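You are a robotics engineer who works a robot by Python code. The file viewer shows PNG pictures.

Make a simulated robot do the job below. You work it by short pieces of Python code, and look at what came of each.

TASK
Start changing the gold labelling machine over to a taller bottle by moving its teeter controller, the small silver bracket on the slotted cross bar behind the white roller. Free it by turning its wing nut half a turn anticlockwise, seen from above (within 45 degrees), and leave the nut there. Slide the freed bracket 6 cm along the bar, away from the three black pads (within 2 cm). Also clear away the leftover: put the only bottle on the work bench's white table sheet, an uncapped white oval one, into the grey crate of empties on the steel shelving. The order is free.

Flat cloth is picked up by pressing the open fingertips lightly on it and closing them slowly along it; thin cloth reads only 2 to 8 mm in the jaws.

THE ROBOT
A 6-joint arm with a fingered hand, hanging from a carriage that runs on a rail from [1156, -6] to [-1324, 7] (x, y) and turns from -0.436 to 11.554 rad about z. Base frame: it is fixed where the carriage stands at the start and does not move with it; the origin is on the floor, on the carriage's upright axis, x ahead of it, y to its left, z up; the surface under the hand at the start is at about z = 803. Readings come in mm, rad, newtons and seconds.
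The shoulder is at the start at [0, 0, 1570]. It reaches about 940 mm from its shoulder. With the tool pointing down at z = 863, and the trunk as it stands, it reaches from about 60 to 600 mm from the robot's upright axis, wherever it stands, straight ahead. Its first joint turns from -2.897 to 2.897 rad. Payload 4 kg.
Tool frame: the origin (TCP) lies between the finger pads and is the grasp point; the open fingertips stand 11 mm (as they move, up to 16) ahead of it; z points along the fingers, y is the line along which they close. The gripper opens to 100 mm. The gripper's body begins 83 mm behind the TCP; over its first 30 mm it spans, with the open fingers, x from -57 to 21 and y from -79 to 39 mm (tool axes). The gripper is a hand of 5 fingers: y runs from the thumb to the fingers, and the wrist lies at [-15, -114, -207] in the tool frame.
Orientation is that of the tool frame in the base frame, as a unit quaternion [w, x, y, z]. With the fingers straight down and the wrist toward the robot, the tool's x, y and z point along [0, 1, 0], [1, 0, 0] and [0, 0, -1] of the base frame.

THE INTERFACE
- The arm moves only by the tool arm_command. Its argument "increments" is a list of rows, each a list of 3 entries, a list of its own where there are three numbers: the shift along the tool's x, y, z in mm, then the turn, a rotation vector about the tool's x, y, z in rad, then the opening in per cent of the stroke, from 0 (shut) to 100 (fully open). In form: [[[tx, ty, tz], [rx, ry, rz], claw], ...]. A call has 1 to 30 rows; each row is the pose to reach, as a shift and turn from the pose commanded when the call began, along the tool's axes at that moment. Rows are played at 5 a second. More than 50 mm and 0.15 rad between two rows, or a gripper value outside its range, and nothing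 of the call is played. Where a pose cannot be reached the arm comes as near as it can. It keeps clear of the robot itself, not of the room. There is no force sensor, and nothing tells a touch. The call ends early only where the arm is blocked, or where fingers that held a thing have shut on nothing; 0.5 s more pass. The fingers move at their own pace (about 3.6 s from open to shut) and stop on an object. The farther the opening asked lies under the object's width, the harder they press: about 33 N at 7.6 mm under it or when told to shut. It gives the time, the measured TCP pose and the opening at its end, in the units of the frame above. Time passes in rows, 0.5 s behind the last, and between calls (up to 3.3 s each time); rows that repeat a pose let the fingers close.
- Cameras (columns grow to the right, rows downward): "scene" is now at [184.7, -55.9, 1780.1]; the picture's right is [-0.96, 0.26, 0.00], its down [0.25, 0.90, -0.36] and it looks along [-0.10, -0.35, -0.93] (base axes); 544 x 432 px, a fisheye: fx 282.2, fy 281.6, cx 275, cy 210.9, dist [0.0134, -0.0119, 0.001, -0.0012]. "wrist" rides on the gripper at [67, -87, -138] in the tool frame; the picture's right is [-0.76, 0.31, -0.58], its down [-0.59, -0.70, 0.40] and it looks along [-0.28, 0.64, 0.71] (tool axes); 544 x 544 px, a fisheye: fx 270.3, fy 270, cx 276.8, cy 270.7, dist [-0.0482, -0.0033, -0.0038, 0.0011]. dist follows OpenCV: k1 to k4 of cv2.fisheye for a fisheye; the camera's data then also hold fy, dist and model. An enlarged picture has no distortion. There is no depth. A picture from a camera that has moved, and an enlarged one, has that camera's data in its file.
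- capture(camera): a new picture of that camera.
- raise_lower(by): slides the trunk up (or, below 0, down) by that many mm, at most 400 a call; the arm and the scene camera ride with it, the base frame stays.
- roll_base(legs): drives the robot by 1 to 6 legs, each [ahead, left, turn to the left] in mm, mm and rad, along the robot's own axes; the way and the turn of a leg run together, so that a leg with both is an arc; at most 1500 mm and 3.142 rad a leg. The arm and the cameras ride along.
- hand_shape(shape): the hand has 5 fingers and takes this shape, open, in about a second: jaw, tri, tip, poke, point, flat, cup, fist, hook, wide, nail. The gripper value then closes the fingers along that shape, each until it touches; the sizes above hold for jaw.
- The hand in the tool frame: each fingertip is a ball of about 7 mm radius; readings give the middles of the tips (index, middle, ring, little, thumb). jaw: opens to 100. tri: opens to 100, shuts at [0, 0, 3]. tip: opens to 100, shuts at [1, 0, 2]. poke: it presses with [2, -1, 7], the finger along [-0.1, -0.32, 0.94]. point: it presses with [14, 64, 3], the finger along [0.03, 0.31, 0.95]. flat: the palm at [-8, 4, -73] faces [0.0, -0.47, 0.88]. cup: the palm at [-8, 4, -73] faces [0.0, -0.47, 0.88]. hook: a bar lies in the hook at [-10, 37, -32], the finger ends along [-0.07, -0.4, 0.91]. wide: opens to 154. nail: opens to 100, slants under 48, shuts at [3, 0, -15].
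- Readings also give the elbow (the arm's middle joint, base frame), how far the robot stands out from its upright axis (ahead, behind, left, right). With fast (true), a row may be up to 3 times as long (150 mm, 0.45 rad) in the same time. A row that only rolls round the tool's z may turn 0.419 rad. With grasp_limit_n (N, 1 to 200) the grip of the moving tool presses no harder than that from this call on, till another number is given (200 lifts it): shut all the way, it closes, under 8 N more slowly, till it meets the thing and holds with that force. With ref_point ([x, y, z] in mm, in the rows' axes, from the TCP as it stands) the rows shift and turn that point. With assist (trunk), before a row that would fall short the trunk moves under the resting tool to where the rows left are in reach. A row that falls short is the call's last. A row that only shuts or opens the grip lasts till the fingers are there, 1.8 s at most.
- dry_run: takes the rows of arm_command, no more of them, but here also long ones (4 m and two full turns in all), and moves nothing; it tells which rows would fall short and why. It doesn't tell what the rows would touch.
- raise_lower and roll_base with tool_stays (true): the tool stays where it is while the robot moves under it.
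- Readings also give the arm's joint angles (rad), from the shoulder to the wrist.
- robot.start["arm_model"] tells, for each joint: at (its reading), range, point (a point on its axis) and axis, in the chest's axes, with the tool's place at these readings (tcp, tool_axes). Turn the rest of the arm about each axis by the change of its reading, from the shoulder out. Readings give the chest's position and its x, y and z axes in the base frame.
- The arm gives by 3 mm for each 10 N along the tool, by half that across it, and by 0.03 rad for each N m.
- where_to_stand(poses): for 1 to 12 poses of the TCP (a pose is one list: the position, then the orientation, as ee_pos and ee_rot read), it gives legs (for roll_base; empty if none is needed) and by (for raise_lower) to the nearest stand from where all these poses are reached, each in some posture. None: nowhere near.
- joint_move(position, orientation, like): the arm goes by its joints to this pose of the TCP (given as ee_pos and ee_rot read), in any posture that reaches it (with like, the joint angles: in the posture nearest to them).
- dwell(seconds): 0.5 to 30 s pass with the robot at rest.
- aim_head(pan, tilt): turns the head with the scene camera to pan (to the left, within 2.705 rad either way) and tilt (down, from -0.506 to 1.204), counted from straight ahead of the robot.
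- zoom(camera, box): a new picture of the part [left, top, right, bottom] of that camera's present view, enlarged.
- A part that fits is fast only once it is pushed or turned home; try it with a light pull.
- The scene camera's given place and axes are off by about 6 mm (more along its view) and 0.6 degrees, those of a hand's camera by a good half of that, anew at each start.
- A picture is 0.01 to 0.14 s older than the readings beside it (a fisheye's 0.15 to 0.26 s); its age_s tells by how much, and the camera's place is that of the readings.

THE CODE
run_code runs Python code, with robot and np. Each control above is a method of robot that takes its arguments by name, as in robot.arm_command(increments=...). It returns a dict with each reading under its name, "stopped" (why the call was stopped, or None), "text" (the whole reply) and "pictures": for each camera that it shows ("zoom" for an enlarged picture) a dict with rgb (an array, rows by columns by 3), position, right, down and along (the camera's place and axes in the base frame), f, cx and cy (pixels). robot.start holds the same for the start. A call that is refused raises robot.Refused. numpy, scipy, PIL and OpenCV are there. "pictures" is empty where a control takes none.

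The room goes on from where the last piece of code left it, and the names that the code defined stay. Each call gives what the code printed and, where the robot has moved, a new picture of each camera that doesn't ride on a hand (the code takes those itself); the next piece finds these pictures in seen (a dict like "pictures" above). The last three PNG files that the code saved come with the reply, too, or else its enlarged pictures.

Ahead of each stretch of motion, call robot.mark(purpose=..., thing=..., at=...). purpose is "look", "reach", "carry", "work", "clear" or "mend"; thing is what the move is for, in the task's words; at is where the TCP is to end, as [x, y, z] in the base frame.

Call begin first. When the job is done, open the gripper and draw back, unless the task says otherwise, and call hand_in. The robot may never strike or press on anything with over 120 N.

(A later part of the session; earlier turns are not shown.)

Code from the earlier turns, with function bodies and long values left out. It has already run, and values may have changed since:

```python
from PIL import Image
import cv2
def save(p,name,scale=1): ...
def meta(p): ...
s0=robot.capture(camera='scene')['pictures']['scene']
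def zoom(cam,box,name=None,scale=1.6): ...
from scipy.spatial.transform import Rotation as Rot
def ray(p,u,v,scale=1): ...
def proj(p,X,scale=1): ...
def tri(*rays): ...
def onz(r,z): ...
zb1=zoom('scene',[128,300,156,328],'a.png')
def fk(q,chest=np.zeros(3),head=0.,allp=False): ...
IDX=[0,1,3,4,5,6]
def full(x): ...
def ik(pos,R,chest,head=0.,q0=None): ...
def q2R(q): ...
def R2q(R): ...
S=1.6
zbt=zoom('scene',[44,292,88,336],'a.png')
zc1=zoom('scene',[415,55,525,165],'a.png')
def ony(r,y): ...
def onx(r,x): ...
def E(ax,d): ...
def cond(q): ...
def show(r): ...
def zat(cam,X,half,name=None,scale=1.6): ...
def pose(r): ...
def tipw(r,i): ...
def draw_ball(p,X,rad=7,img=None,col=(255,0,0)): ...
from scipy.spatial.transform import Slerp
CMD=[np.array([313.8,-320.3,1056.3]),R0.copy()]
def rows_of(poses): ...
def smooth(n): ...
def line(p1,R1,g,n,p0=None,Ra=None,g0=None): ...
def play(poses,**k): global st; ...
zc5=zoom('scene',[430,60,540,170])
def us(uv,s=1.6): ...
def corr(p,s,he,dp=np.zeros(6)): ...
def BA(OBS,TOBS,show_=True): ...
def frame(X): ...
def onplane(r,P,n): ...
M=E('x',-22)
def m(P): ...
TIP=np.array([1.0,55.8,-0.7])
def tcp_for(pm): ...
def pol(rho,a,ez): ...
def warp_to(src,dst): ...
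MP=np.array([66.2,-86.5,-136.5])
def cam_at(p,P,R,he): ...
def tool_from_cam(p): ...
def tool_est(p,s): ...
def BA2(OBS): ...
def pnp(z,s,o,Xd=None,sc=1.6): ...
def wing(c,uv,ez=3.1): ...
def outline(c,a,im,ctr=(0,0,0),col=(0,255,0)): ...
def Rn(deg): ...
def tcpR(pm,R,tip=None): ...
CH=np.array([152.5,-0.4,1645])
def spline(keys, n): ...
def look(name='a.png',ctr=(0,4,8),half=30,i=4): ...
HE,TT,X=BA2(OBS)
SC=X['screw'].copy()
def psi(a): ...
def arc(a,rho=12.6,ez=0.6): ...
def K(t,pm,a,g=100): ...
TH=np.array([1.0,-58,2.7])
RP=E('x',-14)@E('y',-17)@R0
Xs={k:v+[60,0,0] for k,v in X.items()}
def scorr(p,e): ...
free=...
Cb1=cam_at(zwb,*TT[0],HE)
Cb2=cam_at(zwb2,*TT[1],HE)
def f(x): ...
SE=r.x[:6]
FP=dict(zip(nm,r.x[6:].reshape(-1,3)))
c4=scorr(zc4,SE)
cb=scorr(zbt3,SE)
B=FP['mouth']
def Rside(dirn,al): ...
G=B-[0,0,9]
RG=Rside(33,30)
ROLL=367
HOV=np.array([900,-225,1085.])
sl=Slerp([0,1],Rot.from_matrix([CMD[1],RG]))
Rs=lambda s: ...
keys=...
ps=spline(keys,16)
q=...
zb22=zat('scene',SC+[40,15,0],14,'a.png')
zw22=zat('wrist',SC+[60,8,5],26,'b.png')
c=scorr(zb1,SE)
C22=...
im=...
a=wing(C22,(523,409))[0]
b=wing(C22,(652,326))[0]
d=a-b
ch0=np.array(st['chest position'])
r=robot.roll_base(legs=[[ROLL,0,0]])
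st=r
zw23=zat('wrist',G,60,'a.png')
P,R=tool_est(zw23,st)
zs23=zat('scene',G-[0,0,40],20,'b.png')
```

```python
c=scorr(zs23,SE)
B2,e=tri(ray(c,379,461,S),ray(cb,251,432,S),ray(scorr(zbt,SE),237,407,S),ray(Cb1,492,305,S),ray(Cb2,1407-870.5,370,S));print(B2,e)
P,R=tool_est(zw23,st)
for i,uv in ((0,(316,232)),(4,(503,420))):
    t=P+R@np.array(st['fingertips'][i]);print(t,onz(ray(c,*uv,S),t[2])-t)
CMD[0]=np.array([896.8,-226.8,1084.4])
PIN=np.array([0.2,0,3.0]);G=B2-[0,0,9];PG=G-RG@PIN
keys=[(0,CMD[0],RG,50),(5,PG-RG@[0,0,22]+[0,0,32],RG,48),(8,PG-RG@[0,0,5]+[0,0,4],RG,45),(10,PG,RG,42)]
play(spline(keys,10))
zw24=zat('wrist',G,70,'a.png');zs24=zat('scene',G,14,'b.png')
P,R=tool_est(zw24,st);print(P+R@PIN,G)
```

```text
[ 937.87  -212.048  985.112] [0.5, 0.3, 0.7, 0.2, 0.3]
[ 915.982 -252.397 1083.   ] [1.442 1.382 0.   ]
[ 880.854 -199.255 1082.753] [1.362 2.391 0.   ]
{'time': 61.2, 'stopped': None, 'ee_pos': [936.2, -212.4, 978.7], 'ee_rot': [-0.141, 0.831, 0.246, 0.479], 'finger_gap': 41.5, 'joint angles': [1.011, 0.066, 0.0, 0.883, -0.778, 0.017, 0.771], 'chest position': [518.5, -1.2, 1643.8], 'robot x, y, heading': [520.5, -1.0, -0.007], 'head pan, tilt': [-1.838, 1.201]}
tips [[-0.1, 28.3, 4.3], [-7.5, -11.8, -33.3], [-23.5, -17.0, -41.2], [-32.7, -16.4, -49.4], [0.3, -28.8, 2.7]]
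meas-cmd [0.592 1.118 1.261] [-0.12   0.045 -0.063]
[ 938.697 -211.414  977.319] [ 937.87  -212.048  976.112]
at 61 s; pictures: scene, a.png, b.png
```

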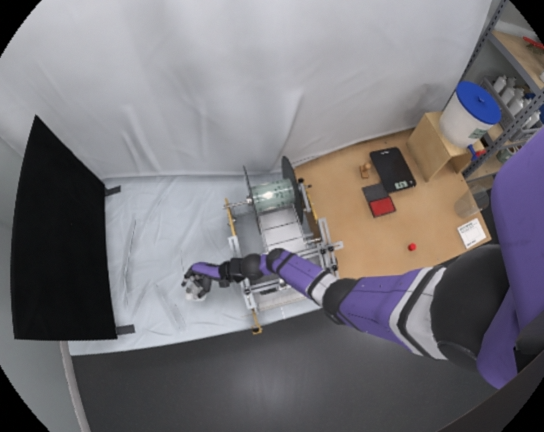

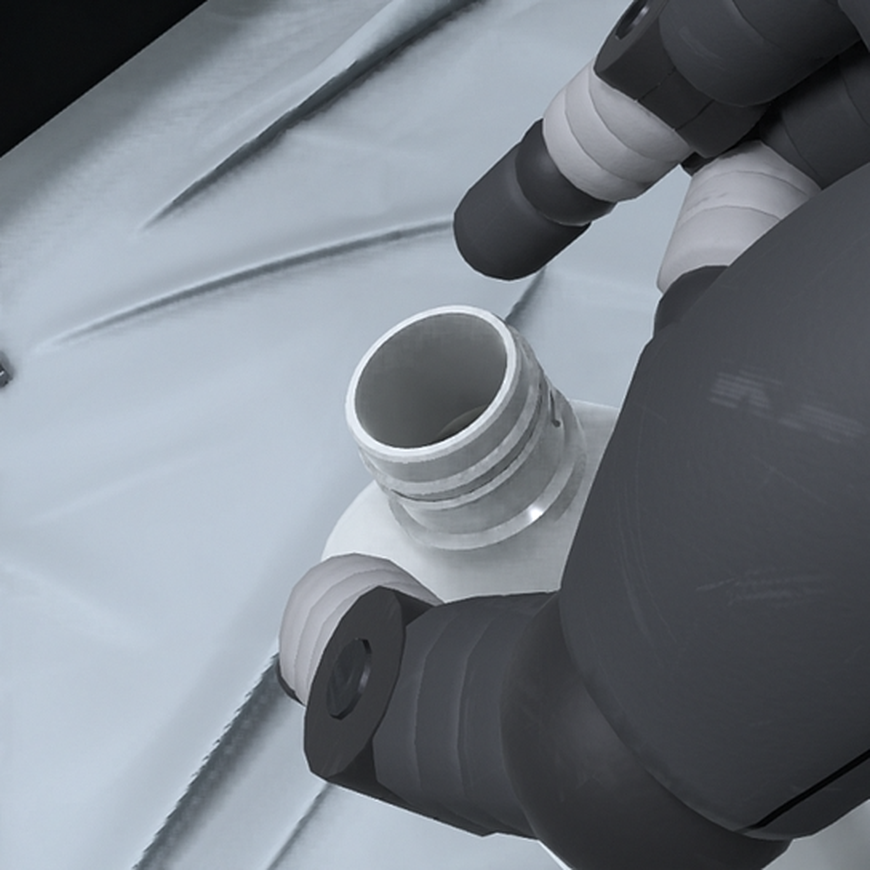

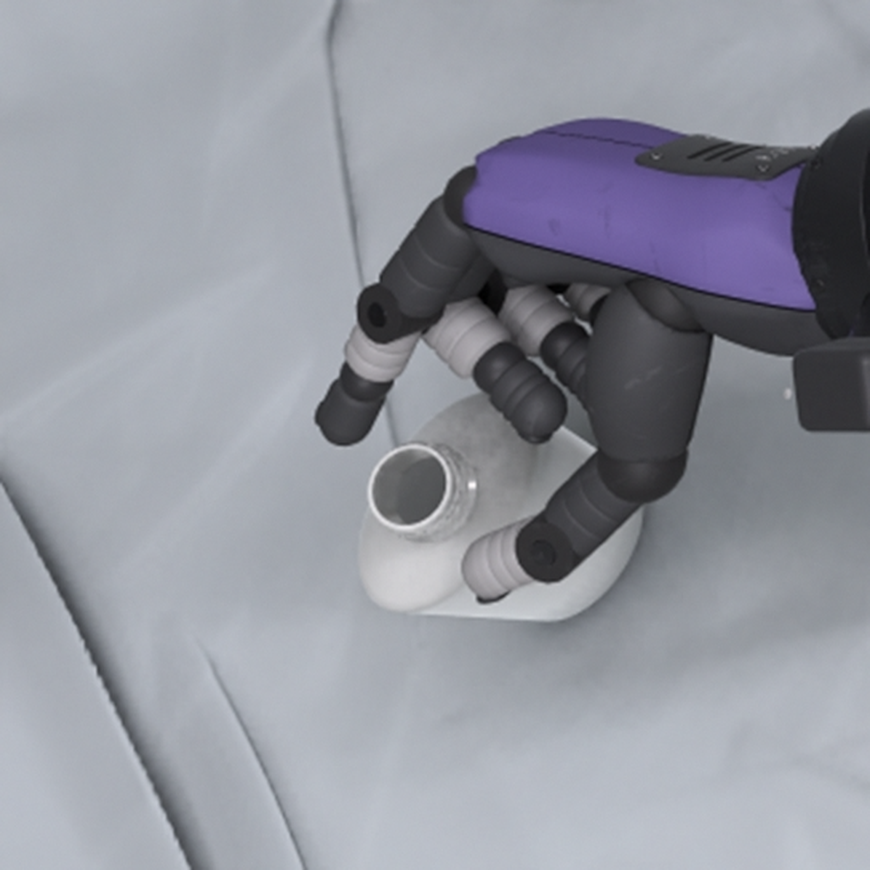

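```python
cw=cam_at(zw24,P,R,HE);cs=scorr(zs24,SE)
mo=tri(ray(cw,433,383,S),ray(cs,410,488,S))[0];ti=tri(ray(cw,506,225,S),ray(cs,345,417,S))[0];tt=tri(ray(cw,355,632,S),ray(cs,492,568,S))[0]
print(mo,(ti+tt)/2-mo)
PG2=CMD[0]+[-0.3,-0.2,-1.2]
play([(PG2,RG,30),(PG2,RG,0),(PG2,RG,0)],grasp_limit_n=9)
zw25=zat('wrist',G,70,'a.png');zs25=zat('scene',G,14,'b.png');print(st['text'])
```

```text
[ 940.641 -212.273  979.107] [-1.126  1.148 -2.467]
{'time': 63.1, 'stopped': None, 'ee_pos': [934.7, -213.6, 977.5], 'ee_rot': [-0.141, 0.831, 0.246, 0.479], 'finger_gap': 26.1, 'joint angles': [1.014, 0.066, 0.0, 0.878, -0.78, 0.019, 0.768], 'chest position': [518.5, -1.2, 1643.8], 'robot x, y, heading': [520.5, -1.0, -0.007], 'head pan, tilt': [-1.838, 1.201]}
tips [[0.5, 15.9, 3.4], [-7.5, -14.4, -41.2], [-23.7, -18.4, -48.2], [-32.1, -17.6, -57.0], [0.2, -17.5, 2.3]]
meas-cmd [-0.608  0.118  1.261] [-0.12   0.045 -0.063]
time: 63.1
ee_pos: [934.7, -213.6, 977.5]
ee_rot: [-0.141, 0.831, 0.246, 0.479]
finger_gap: 26.1
shape: tip
fingertips: [[0.5, 15.9, 3.4], [-7.5, -14.4, -41.2], [-23.7, -18.4, -48.2], [-32.1, -17.6, -57.0], [0.2, -17.5, 2.3]]
joint angles: [1.014, 0.066, 0.0, 0.878, -0.78, 0.019, 0.768]
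elbow: [551.2, -55.9, 1278.3]
joints allow a turn about the tool's z of: [2.094, -0.175]
trunk travel left (down, up): [-598.0, 2.0]
robot x, y, heading: [520.5, -1.0, -0.007]
stands out: [441.0, 98.0, 98.0, 289.0]
chest position: [518.5, -1.2, 1643.8]
chest axes: [[1.0, -0.005, 0.0], [0.005, 1.0, 0.0], [0.0, 0.0, 1.0]]
head pan, tilt: [-1.838, 1.201]
at 63 s; pictures: scene, a.png, b.png
```

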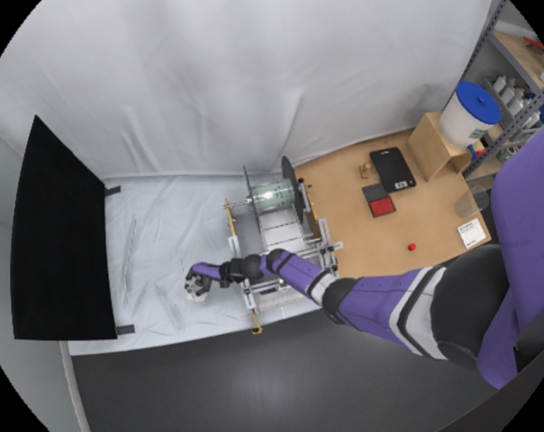

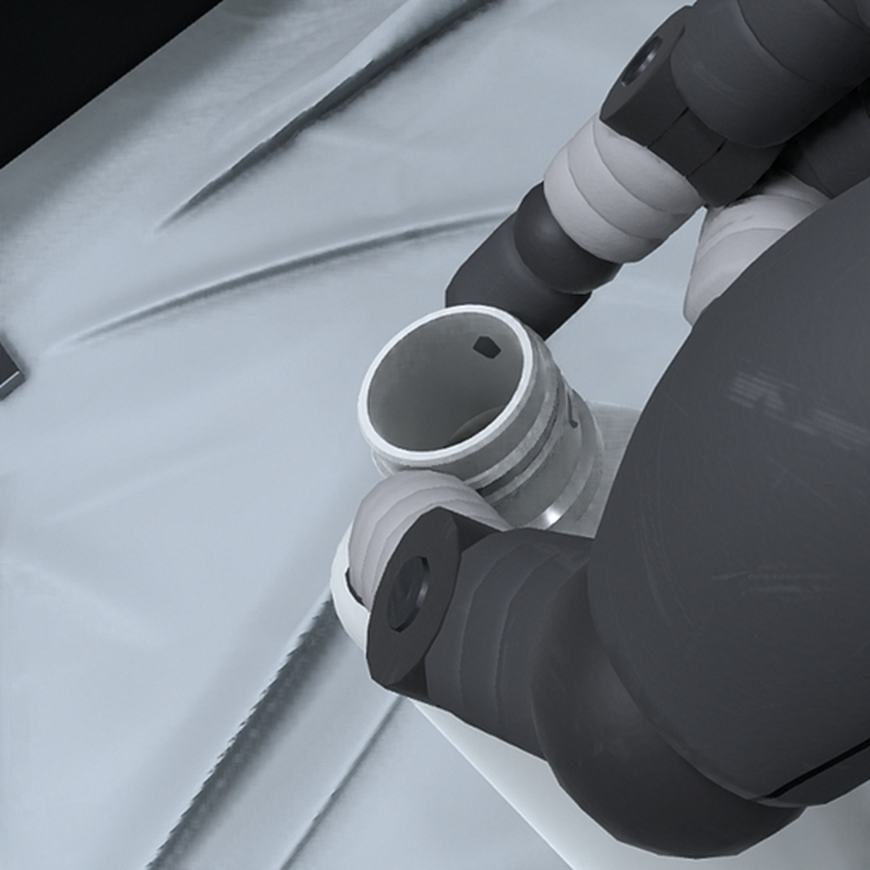

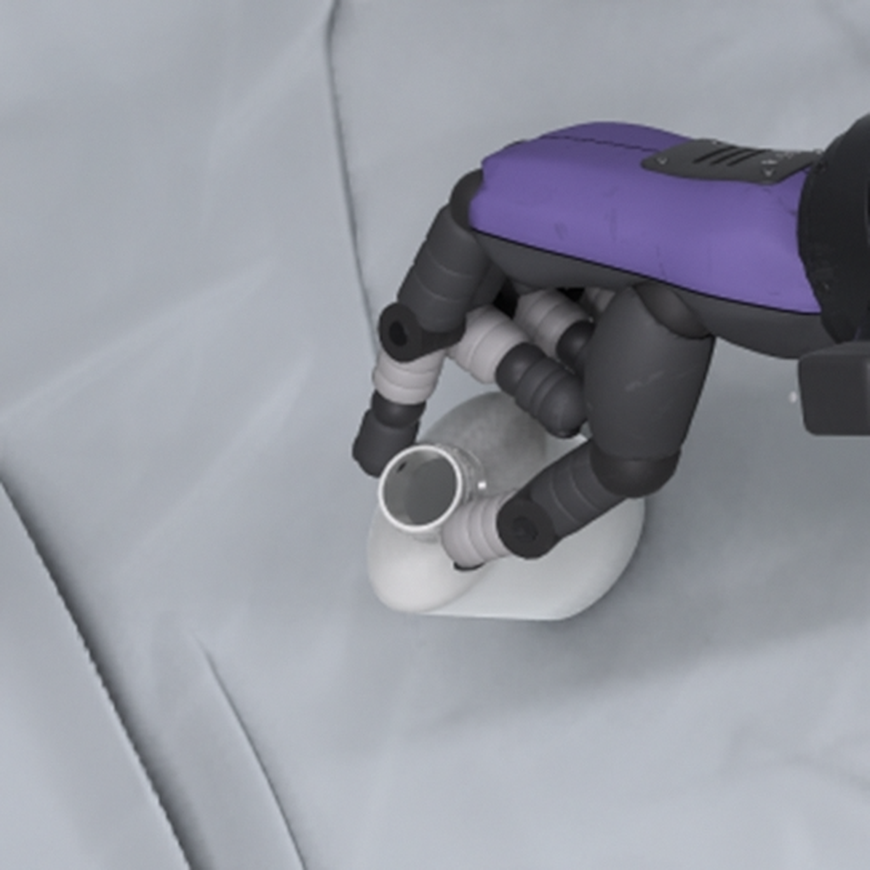

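```python
robot.mark(purpose='carry',thing='white oval bottle',at=[-878,-515,1137])
ZG=CMD[0][2]
play(line(CMD[0]+[0,10,275],RG,0,14))
zw26=zat('wrist',CMD[0]-[0,0,40],100,'a.png');zs26=zat('scene',CMD[0]-[0,0,60],30,'b.png')
zs26b=zat('scene',[610,-220,950],75,'c.png')
```

```text
{'time': 66.3, 'stopped': None, 'ee_pos': [936.1, -204.5, 1250.9], 'ee_rot': [-0.14, 0.831, 0.245, 0.479], 'finger_gap': 26.2, 'joint angles': [1.045, -0.106, 0.0, 2.054, -1.089, -0.62, 1.599], 'chest position': [518.5, -1.3, 1643.8], 'robot x, y, heading': [520.5, -1.0, -0.007], 'head pan, tilt': [-1.838, 1.201]}
tips [[0.5, 15.9, 3.4], [-7.4, -14.6, -49.0], [-22.7, -19.4, -54.6], [-31.9, -17.0, -62.2], [1.3, -17.2, 2.1]]
meas-cmd [ 0.792 -0.782 -0.339] [-0.16   0.033 -0.213]
at 66 s; pictures: scene, a.png, b.png, c.png
```

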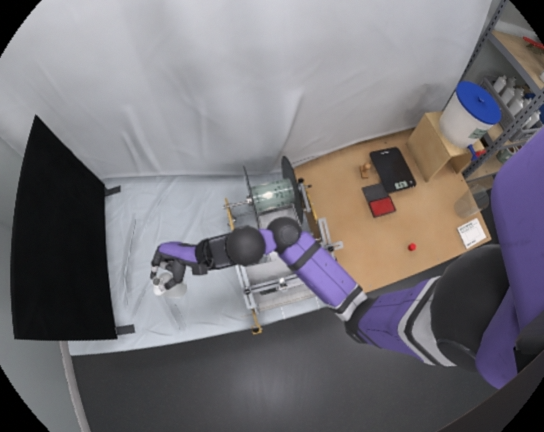

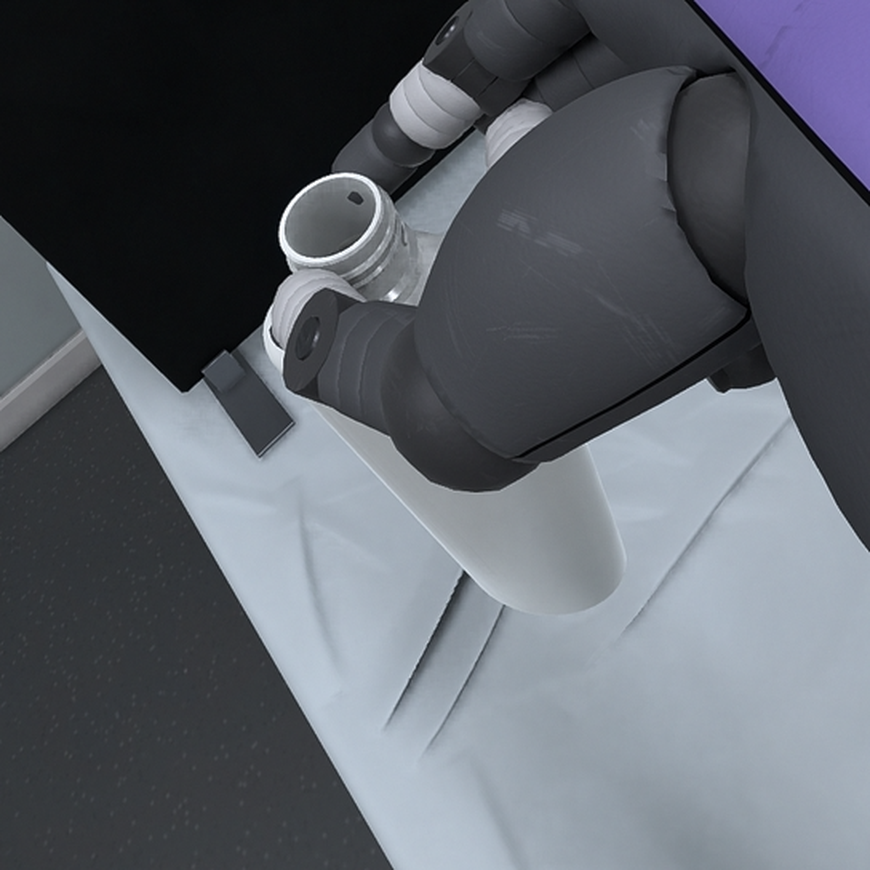

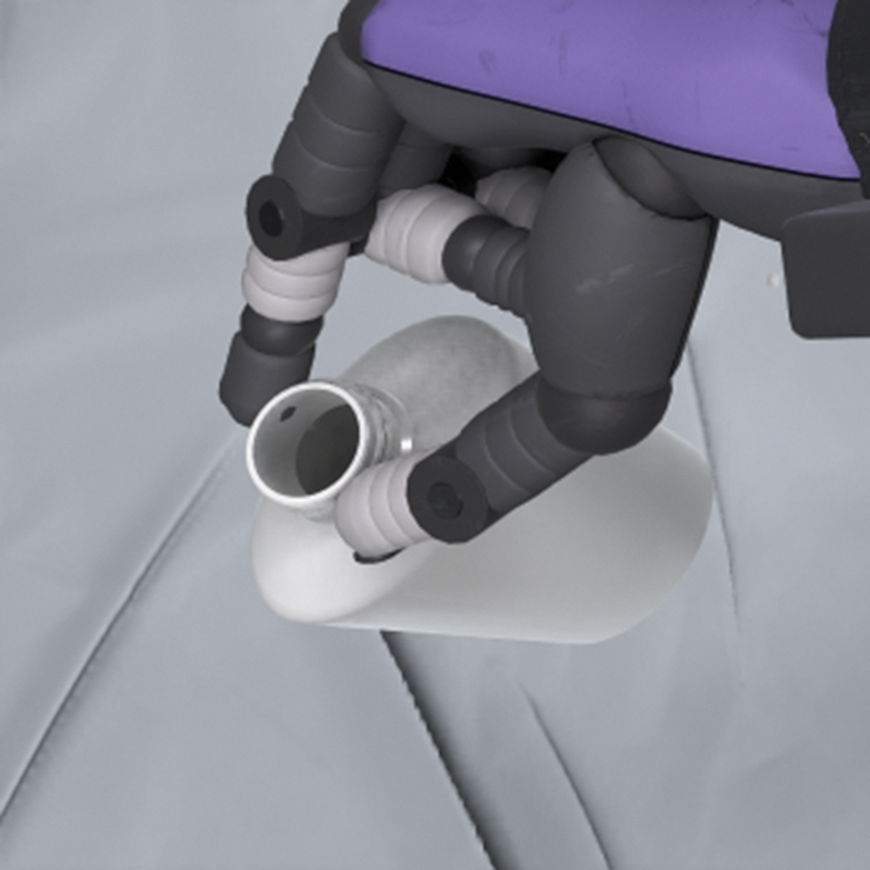

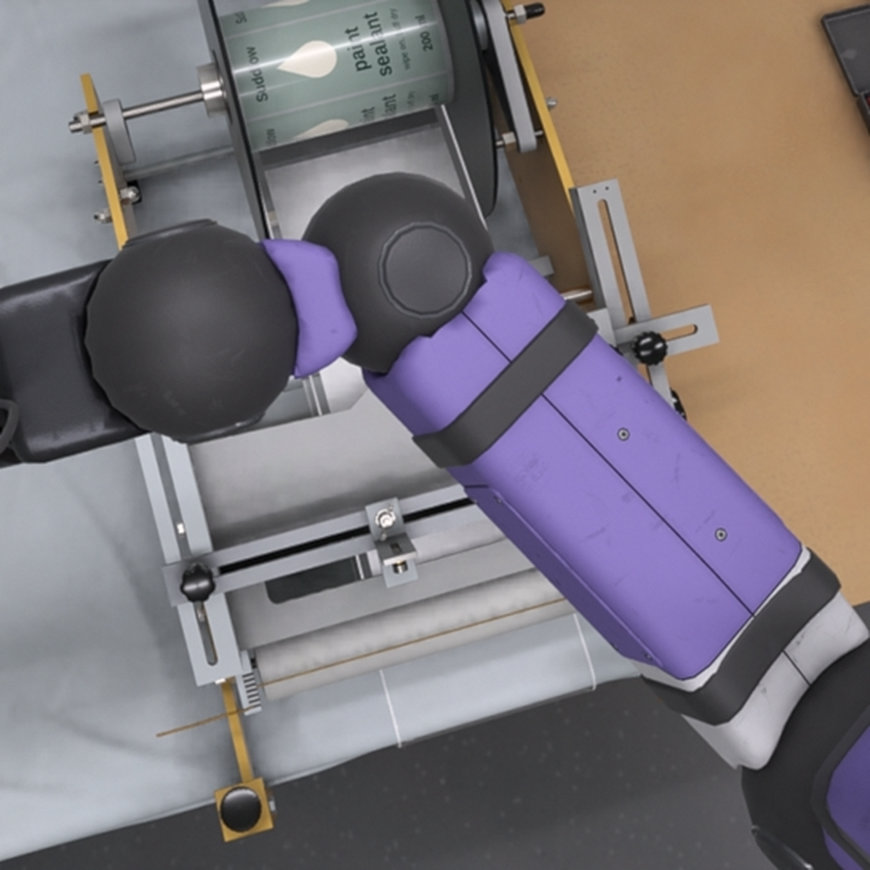

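```python
zk=zoom('scene',[430,130,500,230],'a.png')
Image.fromarray(s0['rgb'][130:270,330:430]).resize((800,1120),Image.LANCZOS).save('b.png')
qa=np.array(st['joint angles'])
for bx in (-700,-780,-860):
    ch=np.array([bx,4,1644.]);q=np.radians([90,-20,0,115,35,-10,90])
    for P,R in (([-878,-350,1262],Rside(272,22)),([-878,-450,1255],Rside(270,10)),([-878,-490,1195],Rside(268,20)),([-878,-520,1137],Rside(266,30))):
        q,e=ik(np.array(P,float),R,ch,q0=q);print(bx,np.degrees(q[IDX]).round(),round(e,1),round(cond(q)),fk(q,ch,allp=True)[2][3:6].round().tolist(),(P+R@MP).round())
```

```text
-700 [103. -31. 131.  26. -27.  72.] 0.0 38 [[-664.0, 157.0, 1306.0], [-722.0, -89.0, 1313.0], [-771.0, -149.0, 1326.0]] [-795. -245. 1375.]
-700 [ 95. -16. 113.  33. -14.  80.] 0.0 78 [[-695.0, 69.0, 1277.0], [-716.0, -183.0, 1269.0], [-764.0, -244.0, 1276.0]] [-792. -327. 1344.]
-700 [ 91.  -8. 101.  40. -18.  75.] 0.0 97 [[-700.0, 15.0, 1271.0], [-705.0, -236.0, 1248.0], [-757.0, -294.0, 1252.0]] [-788. -387. 1304.]
-700 [ 89.   1.  88.  45. -22.  72.] 0.0 113 [[-699.0, -38.0, 1273.0], [-696.0, -286.0, 1229.0], [-751.0, -342.0, 1227.0]] [-786. -441. 1263.]
-780 [ 57. -28. 131.  75. -22.  62.] 0.0 60 [[-855.0, 120.0, 1298.0], [-718.0, -91.0, 1321.0], [-771.0, -149.0, 1326.0]] [-795. -245. 1375.]
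-780 [ 71. -14. 112.  58. -12.  77.] 0.0 92 [[-798.0, 56.0, 1275.0], [-715.0, -183.0, 1271.0], [-764.0, -244.0, 1276.0]] [-792. -327. 1344.]
-780 [ 73.  -6.  99.  59. -18.  74.] 0.0 110 [[-780.0, 4.0, 1271.0], [-705.0, -236.0, 1249.0], [-757.0, -294.0, 1252.0]] [-788. -387. 1304.]
-780 [ 74.   2.  86.  60. -23.  73.] 0.0 119 [[-765.0, -47.0, 1275.0], [-696.0, -286.0, 1229.0], [-751.0, -342.0, 1227.0]] [-786. -441. 1263.]
-860 [ 42. -24. 129.  84. -19.  63.] 27.0 77 [[-947.0, 81.0, 1289.0], [-759.0, -86.0, 1316.0], [-804.0, -149.0, 1319.0]] [-795. -245. 1375.]
-860 [ 52.  -8. 107.  77. -10.  75.] 0.0 121 [[-870.0, 16.0, 1271.0], [-715.0, -183.0, 1273.0], [-764.0, -244.0, 1276.0]] [-792. -327. 1344.]
-860 [ 57.  -0.  94.  75. -17.  74.] 0.0 119 [[-841.0, -25.0, 1273.0], [-705.0, -236.0, 1250.0], [-757.0, -294.0, 1252.0]] [-788. -387. 1304.]
-860 [ 61.   7.  79.  73. -23.  74.] 0.0 109 [[-818.0, -70.0, 1281.0], [-697.0, -285.0, 1229.0], [-751.0, -342.0, 1227.0]] [-786. -441. 1263.]
at 66 s; pictures: a.png, b.png
```

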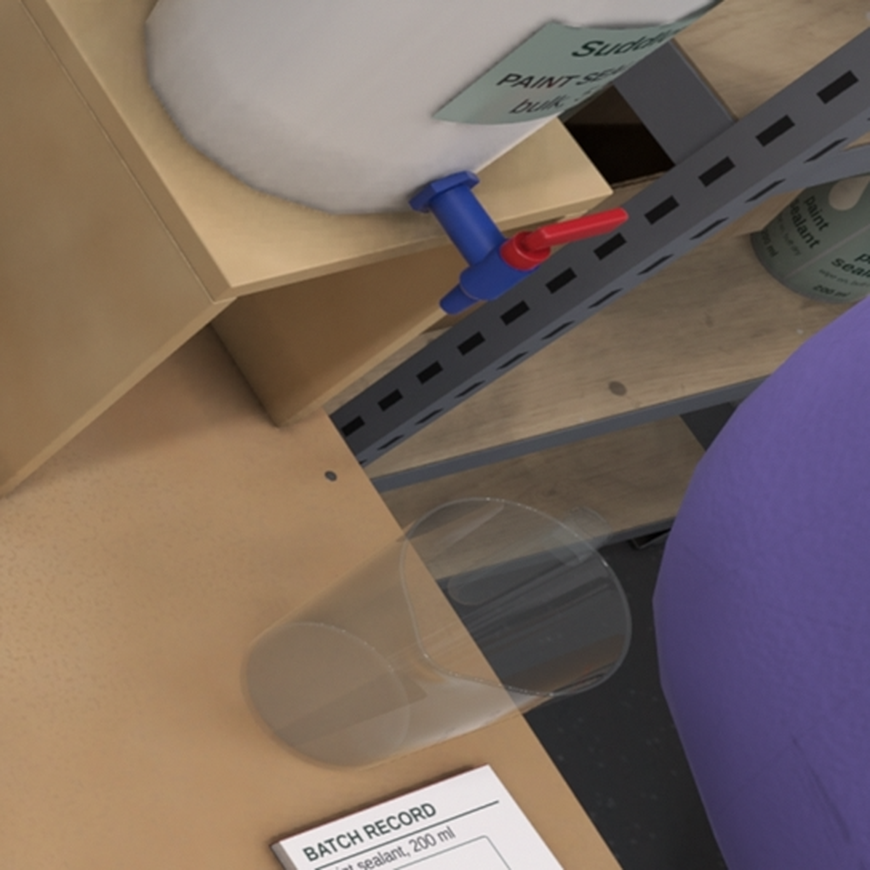

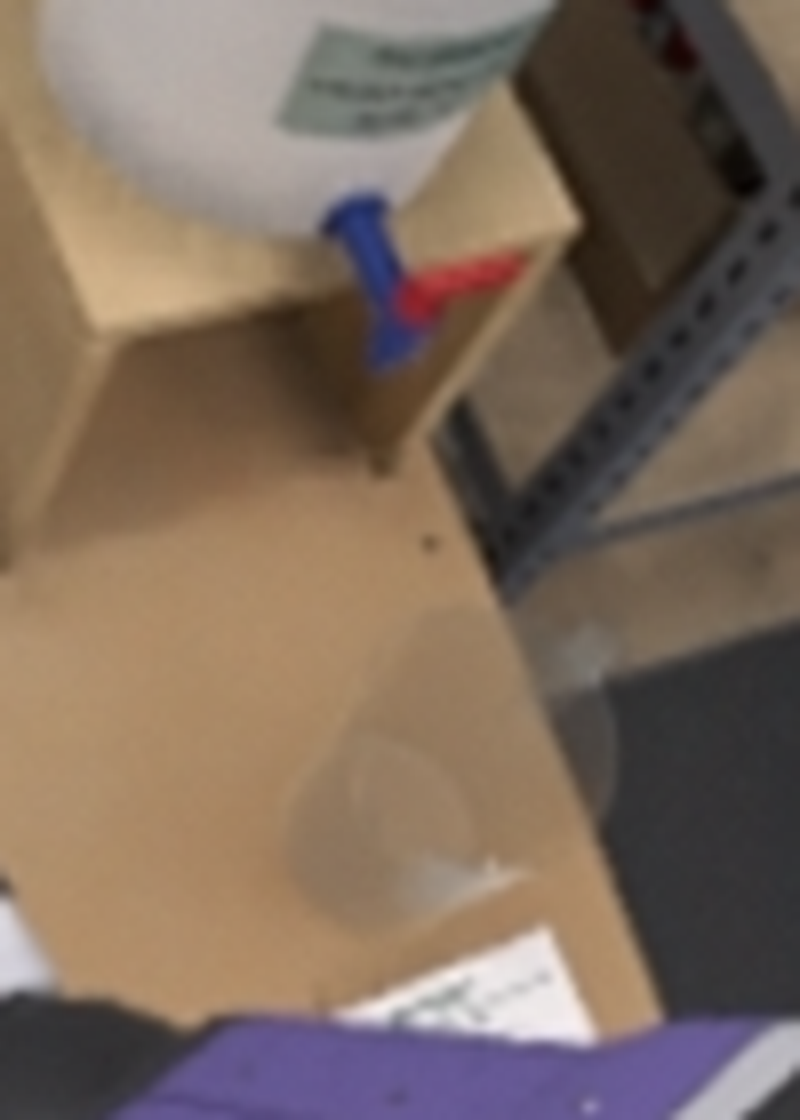

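```python
c=scorr(zk,SE);jb=onz(ray(c,325,693,S),806);jt=onx(ray(c,520,597,S),jb[0]);print('jug',jb,jt)
tap=tri(ray(c,527,245,S),ray(scorr(s0,SE),330+412/8-.5,130+298/8-.5));print('tap',tap)
assert jt[2]<1030 and tap[0][1]<-360
BX=-760
robot.mark(purpose='carry',thing='white oval bottle',at=[-878,-515,1137])
r=robot.roll_base(legs=[[BX-519,0,0]]);show(r);st=r;print(r['text'])
zw27=zat('wrist',np.array(st['ee_pos'])-[0,0,40],100,'a.png')
s27=robot.capture(camera='scene')['pictures']['scene'];save(s27,'b.png',2)
zs27=zat('scene',[-880,-560,1100],60,'c.png',2)
```

```text
jug [-270.874 -244.623  806.   ] [-270.874 -241.029  949.634]
tap (array([-237.381, -381.78 , 1090.438]), [0.5, 0.5])
{'time': 72.8, 'stopped': None, 'ee_pos': [-344.6, -191.3, 1250.8], 'ee_rot': [-0.144, 0.829, 0.25, 0.478], 'finger_gap': 26.2, 'joint angles': [1.045, -0.106, 0.0, 2.053, -1.089, -0.618, 1.597], 'chest position': [-764.5, 3.7, 1645.0], 'robot x, y, heading': [-762.1, 2.1, 0.006], 'head pan, tilt': [-1.838, 1.201]}
tips [[0.5, 15.9, 3.4], [-7.4, -14.6, -49.0], [-22.7, -19.4, -54.6], [-31.9, -17.0, -62.2], [1.3, -17.2, 2.1]]
time: 72.8
ee_pos: [-344.6, -191.3, 1250.8]
ee_rot: [-0.144, 0.829, 0.25, 0.478]
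finger_gap: 26.2
shape: tip
fingertips: [[0.5, 15.9, 3.4], [-7.4, -14.6, -49.0], [-22.7, -19.4, -54.6], [-31.9, -17.0, -62.2], [1.3, -17.2, 2.1]]
joint angles: [1.045, -0.106, 0.0, 2.053, -1.089, -0.618, 1.597]
elbow: [-764.8, 8.5, 1270.7]
trunk travel left (down, up): [-598.0, 2.0]
robot x, y, heading: [-762.1, 2.1, 0.006]
stands out: [441.0, 97.0, 97.0, 280.0]
chest position: [-764.5, 3.7, 1645.0]
chest axes: [[1.0, 0.0077, 0.0001], [-0.0077, 1.0, 0.0], [-0.0001, 0.0, 1.0]]
head pan, tilt: [-1.838, 1.201]
at 73 s; pictures: scene, a.png, b.png, c.png
```

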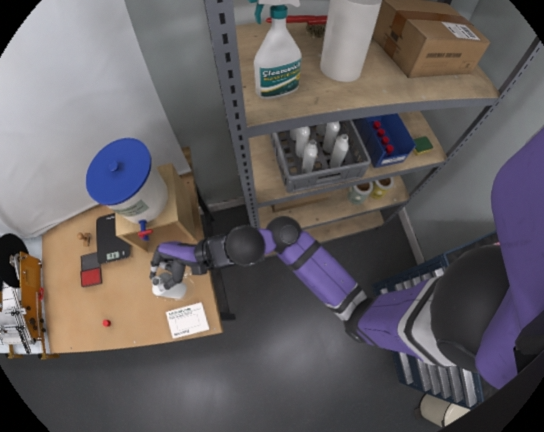

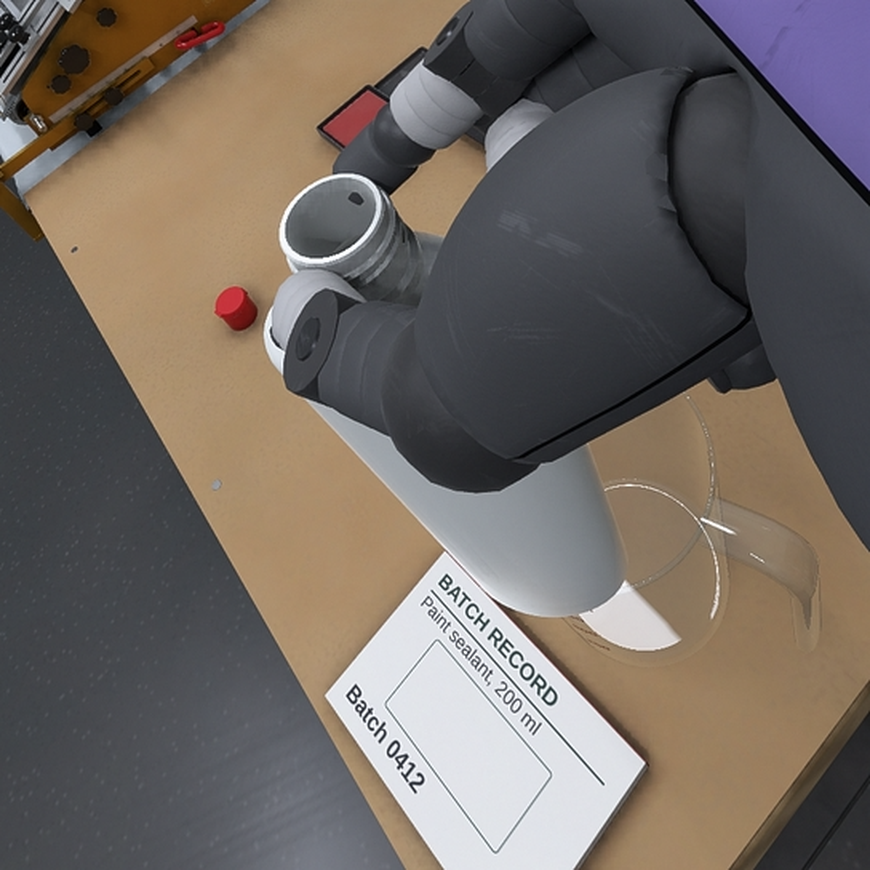

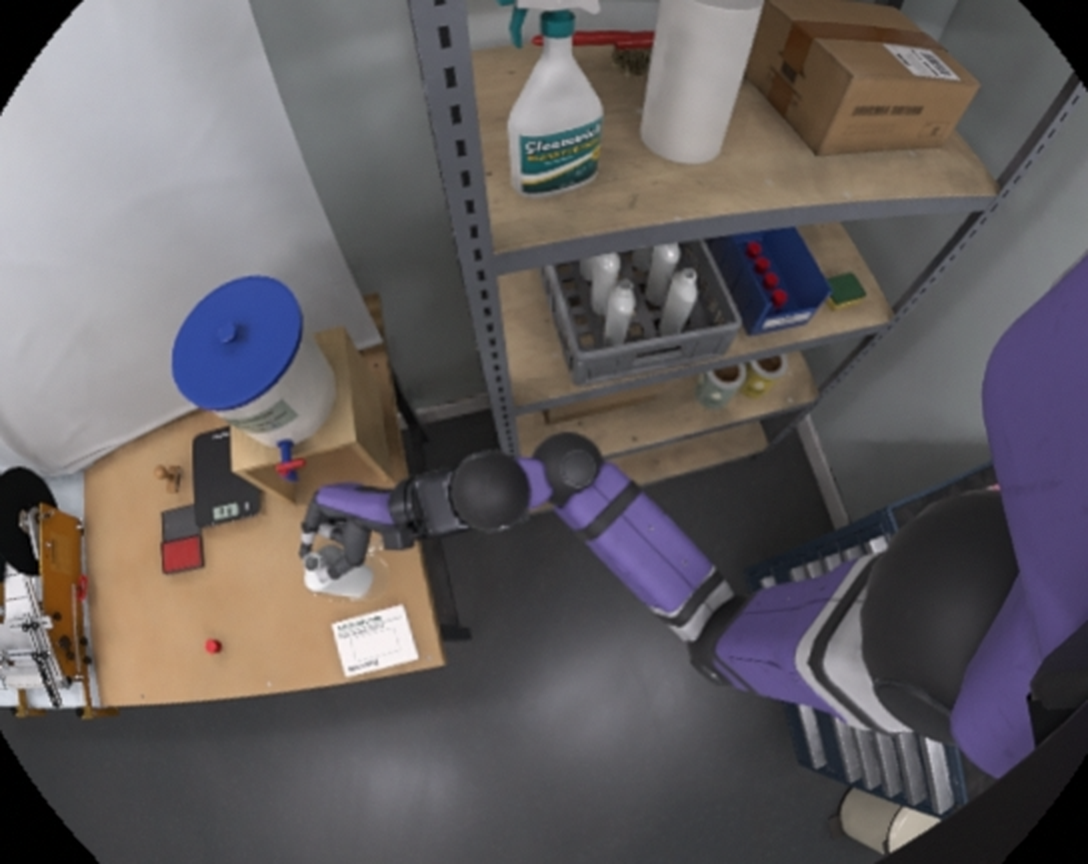

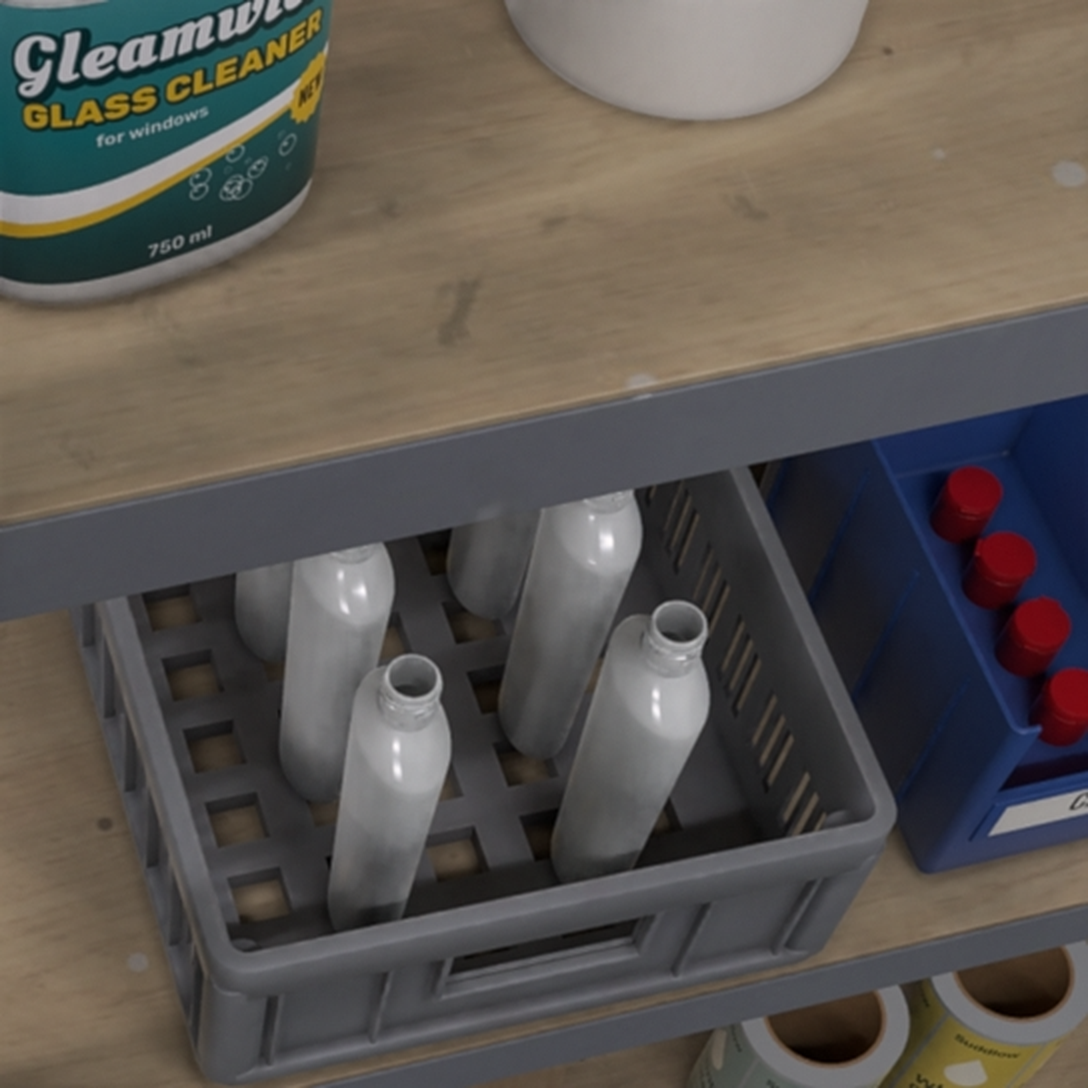

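```python
c=scorr(zs27,SE)
new={'m14':(412,677),'m24':(679,622),'spot':(641,386),'knot2':(104,824)}
for k,uv in new.items():
    P_,e=tri(ray(c,*uv,2),*[ray(scorr(p,SE),*w) for p,w in free[k]]);FP[k]=P_;print(k,P_,e)
c1=scorr(zc1,SE);c5=scorr(zc5,SE)
A=tri(ray(c,240,953,2),ray(c4,364,803,2),ray(c5,353,773,2));Bc=tri(ray(c,872,815,2),ray(c4,675,734,2),ray(c5,606,714,2));print('inner rim corners',A,Bc)
zr=(A[0][2]+Bc[0][2])/2
print('rim inner',onz(ray(c,545,887,2),zr),'outer',onz(ray(c,548,900,2),zr))
zf=FP['m14'][2]-182;print('floor',zf)
for uv in [(420,836),(470,827),(493,748),(232,878),(280,868),(214,794),(255,786)]: print('hole',onz(ray(c,*uv,2),zf))
u=onz(ray(c,700,379,2),FP['spot'][2]);print('upper',u,ony(ray(c,690,473,2),u[1]))
print('post',onz(ray(scorr(s27,SE),495,256,2),FP['spot'][2]),onz(ray(scorr(s27,SE),463,262,2),FP['spot'][2]))
zs27b=zat('scene',[-880,-520,1020],22,'a.png',2)
# bottle in the hand
P27,R27=tool_est(zw27,st);st27=st
zs27c=zat('scene',P27-[0,0,80],30)
def bottle_pts(mouth,Rb):
    t=np.linspace(0,2*np.pi,50);out=[]
    for a,b,h in ((11,11,0),(30,16.5,-35),(30,16.5,-178)): out.append(mouth+(Rb@np.array([a*np.cos(t),b*np.sin(t),h+0*t])).T)
    return out
def draw_b(p,mouth,Rb,im=None,col=(255,0,0)):
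    im=p['rgb'].copy() if im is None else im
    for Q in bottle_pts(mouth,Rb): cv2.polylines(im,[(proj(p,Q)*16).astype(np.int32)],True,col,1,cv2.LINE_AA,4)
    return im
MO_T=RG.T@(B2+[-1.5,0.8,0]-(PG2+[0.3,0.5,1.2]));RB_T=RG.T@E('z',44);print(MO_T)
Image.fromarray(np.hstack([draw_b(cam_at(zw27,P27,R27,HE),P27+R27@MO_T,R27@RB_T),draw_b(scorr(zs27c,SE),P27+R27@MO_T,R27@RB_T)])).resize((1741,870),Image.LANCZOS).save('b.png')
```

```text
m14 [-828.051 -523.762 1142.214] [0.2, 1.2, 0.3, 1.5]
m24 [-938.601 -521.99  1141.96 ] [0.2, 0.8, 0.2, 0.7]
spot [-841.81  -450.499 1371.233] [0.1, 0.5, 0.2, 0.6]
knot2 [-725.08  -606.931  950.032] [0.6, 2.5, 1.5, 0.5]
inner rim corners (array([-744.126, -461.533, 1069.487]), [0.5, 0.8, 0.4]) (array([-1019.314,  -457.54 ,  1069.295]), [0.8, 0.3, 1.0])
rim inner [-874.785 -458.692 1069.391] outer [-873.961 -452.527 1069.391]
floor 960.2142608521322
hole [-867.149 -556.684  960.214]
hole [-891.74  -555.362  960.214]
hole [-916.559 -594.883  960.214]
hole [-774.276 -557.34   960.214]
hole [-797.725 -556.795  960.214]
hole [-778.725 -604.182  960.214]
hole [-799.01  -603.498  960.214]
upper [-858.938 -448.732 1371.233] [-866.585 -448.732 1330.452]
post [-624.003 -447.701 1371.233] [-588.438 -449.335 1371.233]
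[ 7.501 -1.236 -2.354]
at 73 s; pictures: a.png, b.png
```

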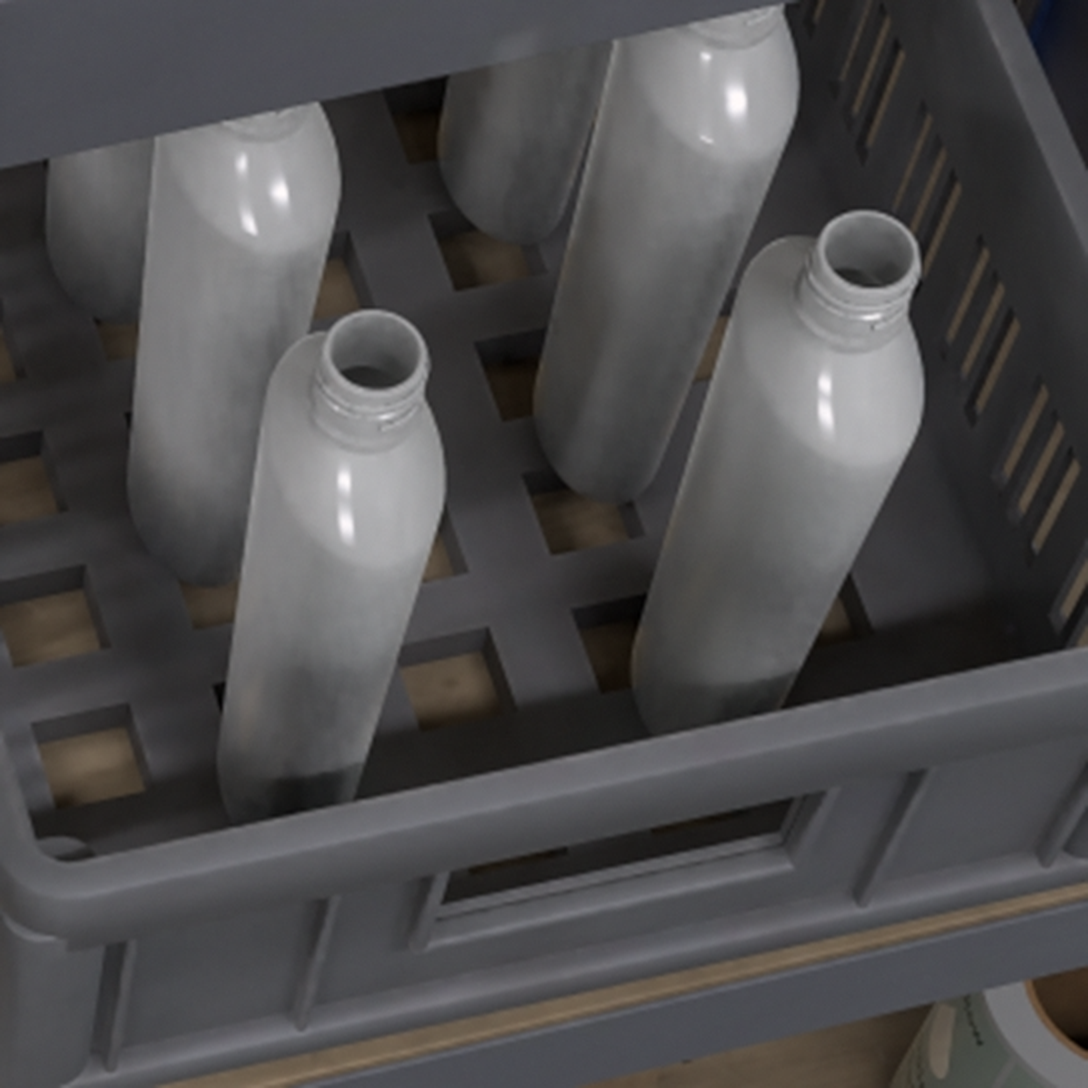

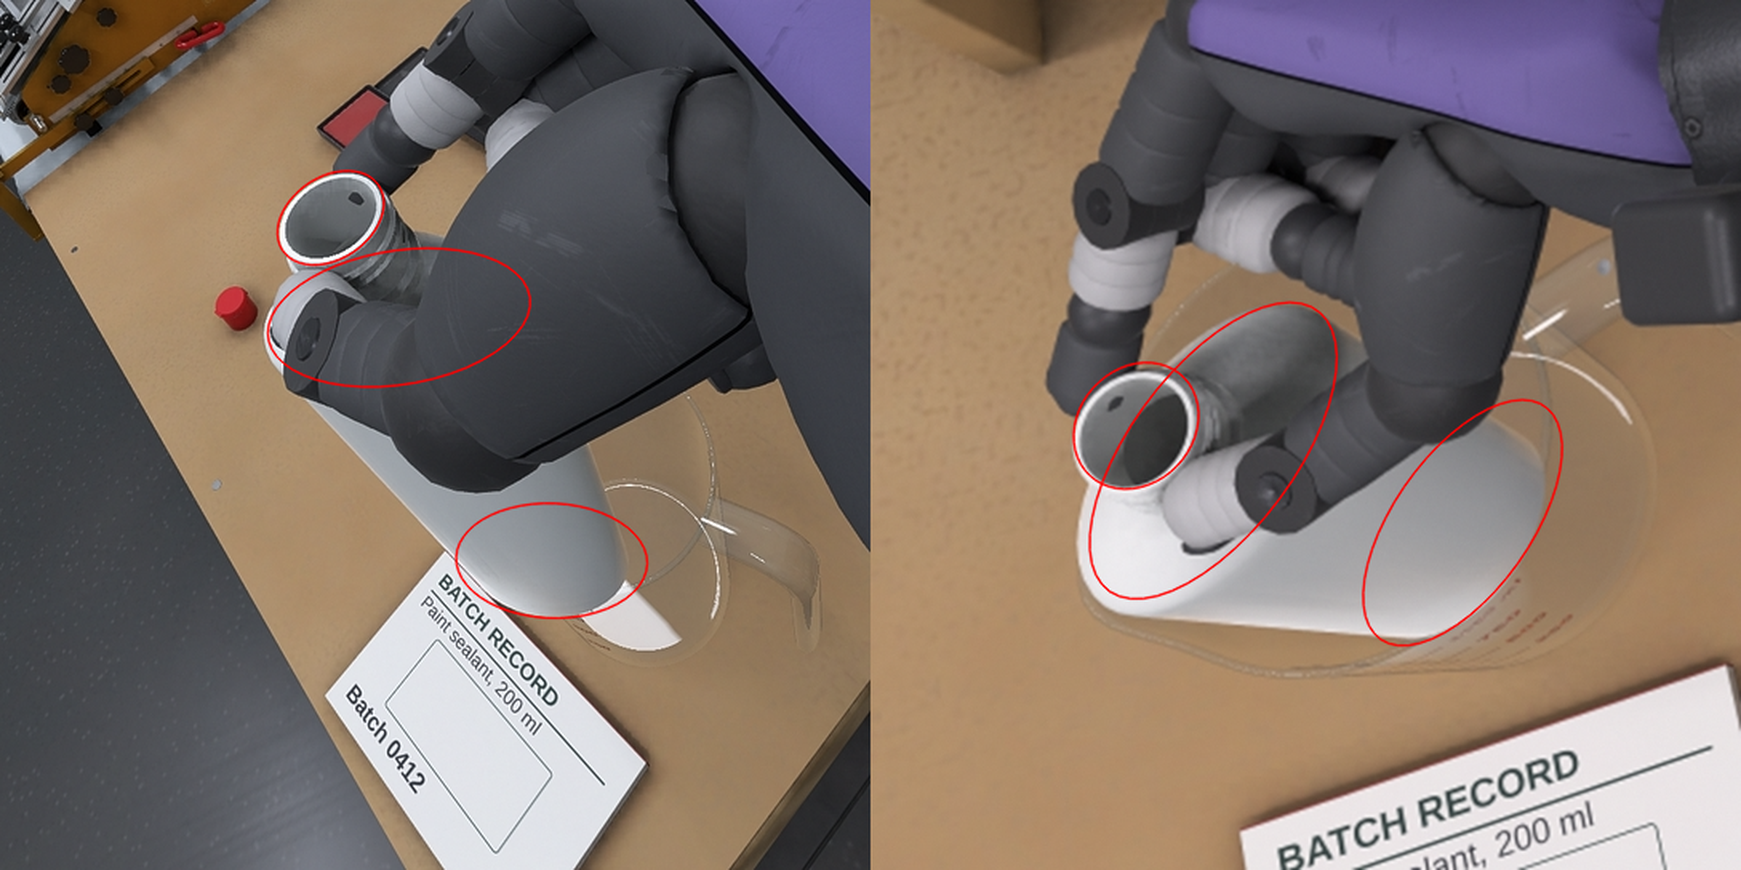

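```python
cs=scorr(zs24,SE);P24=PG2+[0.9,0.9,2.4]
# circles of the hand at 41 mm opening: picture point, height over the grip, radius
HC=[]
for n_,uv,rad in (('ttip',(492,568),8),('tIP',(545,553),9.5),('tprox',(595,507),9),('tMCP',(642,463),11.5),('itip',(345,417),7.5),('iDIP',(368,370),8),('iPIP',(385,312),9.5),('iprox',(425,260),10)):
    z=977.
    for _ in range(5):
        Q=onz(ray(cs,*uv,S),z);Q=Q+(B2-onz(ray(cs,410,488,S),B2[2]));back=-(Q-P24)[:2]@[np.cos(np.radians(33)),np.sin(np.radians(33))];z=P24[2]+back*np.tan(np.radians(30))
    HC.append((n_,RG.T@(Q-P24),rad));print(n_,HC[-1][1].round(1))
def clear(P,R):
    out=[]
    for n_,v,rad in HC:
        Q=P+R@v;d=min(np.hypot(max(np.linalg.norm((Q-FP[k])[:2])-12,0),max(Q[2]-FP[k][2],0))-rad for k in ('m14','m24'));out.append((round(float(d),1),n_))
    return sorted(out)[:3]
for x,y in ((-883,-520),(-885,-505),(-886,-500),(-775,-520),(-775,-505)):
    for dirn in (260,268,275):
        R=Rside(dirn,30);P=np.array([x,y,1142.1])-R@MO_T;print(x,y,dirn,clear(P,R))
```

```text
ttip [ -0.  -28.3   2.5]
tIP [ -0.  -37.6 -11.9]
tprox [ -0.  -41.3 -31.8]
tMCP [ -0.  -44.7 -50.4]
itip [-0.  28.8  2.5]
iDIP [ -0.   30.9 -12.4]
iPIP [ -0.   36.2 -28.2]
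iprox [ -0.   35.1 -47.5]
-883 -520 260 [(-2.1, 'tIP'), (7.3, 'itip'), (8.4, 'ttip')]
-883 -520 268 [(1.8, 'tIP'), (6.2, 'itip'), (8.0, 'ttip')]
-883 -520 275 [(5.3, 'iDIP'), (5.8, 'tIP'), (6.2, 'itip')]
-885 -505 260 [(9.4, 'tIP'), (12.9, 'itip'), (13.3, 'ttip')]
-885 -505 268 [(9.9, 'itip'), (14.2, 'tIP'), (14.6, 'ttip')]
-885 -505 275 [(8.0, 'itip'), (13.6, 'iDIP'), (16.4, 'ttip')]
-886 -500 260 [(14.0, 'tIP'), (15.8, 'itip'), (16.5, 'ttip')]
-886 -500 268 [(12.5, 'itip'), (18.2, 'ttip'), (19.0, 'tIP')]
-886 -500 275 [(10.1, 'itip'), (17.1, 'iDIP'), (20.2, 'ttip')]
-775 -520 260 [(5.4, 'itip'), (12.0, 'iDIP'), (20.8, 'iPIP')]
-775 -520 268 [(3.9, 'itip'), (7.5, 'iDIP'), (14.7, 'iPIP')]
-775 -520 275 [(3.7, 'itip'), (4.0, 'iDIP'), (9.4, 'iPIP')]
-775 -505 260 [(13.7, 'itip'), (23.5, 'iDIP'), (34.1, 'iPIP')]
-775 -505 268 [(10.6, 'itip'), (18.8, 'iDIP'), (28.2, 'iPIP')]
-775 -505 275 [(8.5, 'itip'), (14.7, 'iDIP'), (22.8, 'iPIP')]
at 73 s; pictures: none, as the robot has not moved
```

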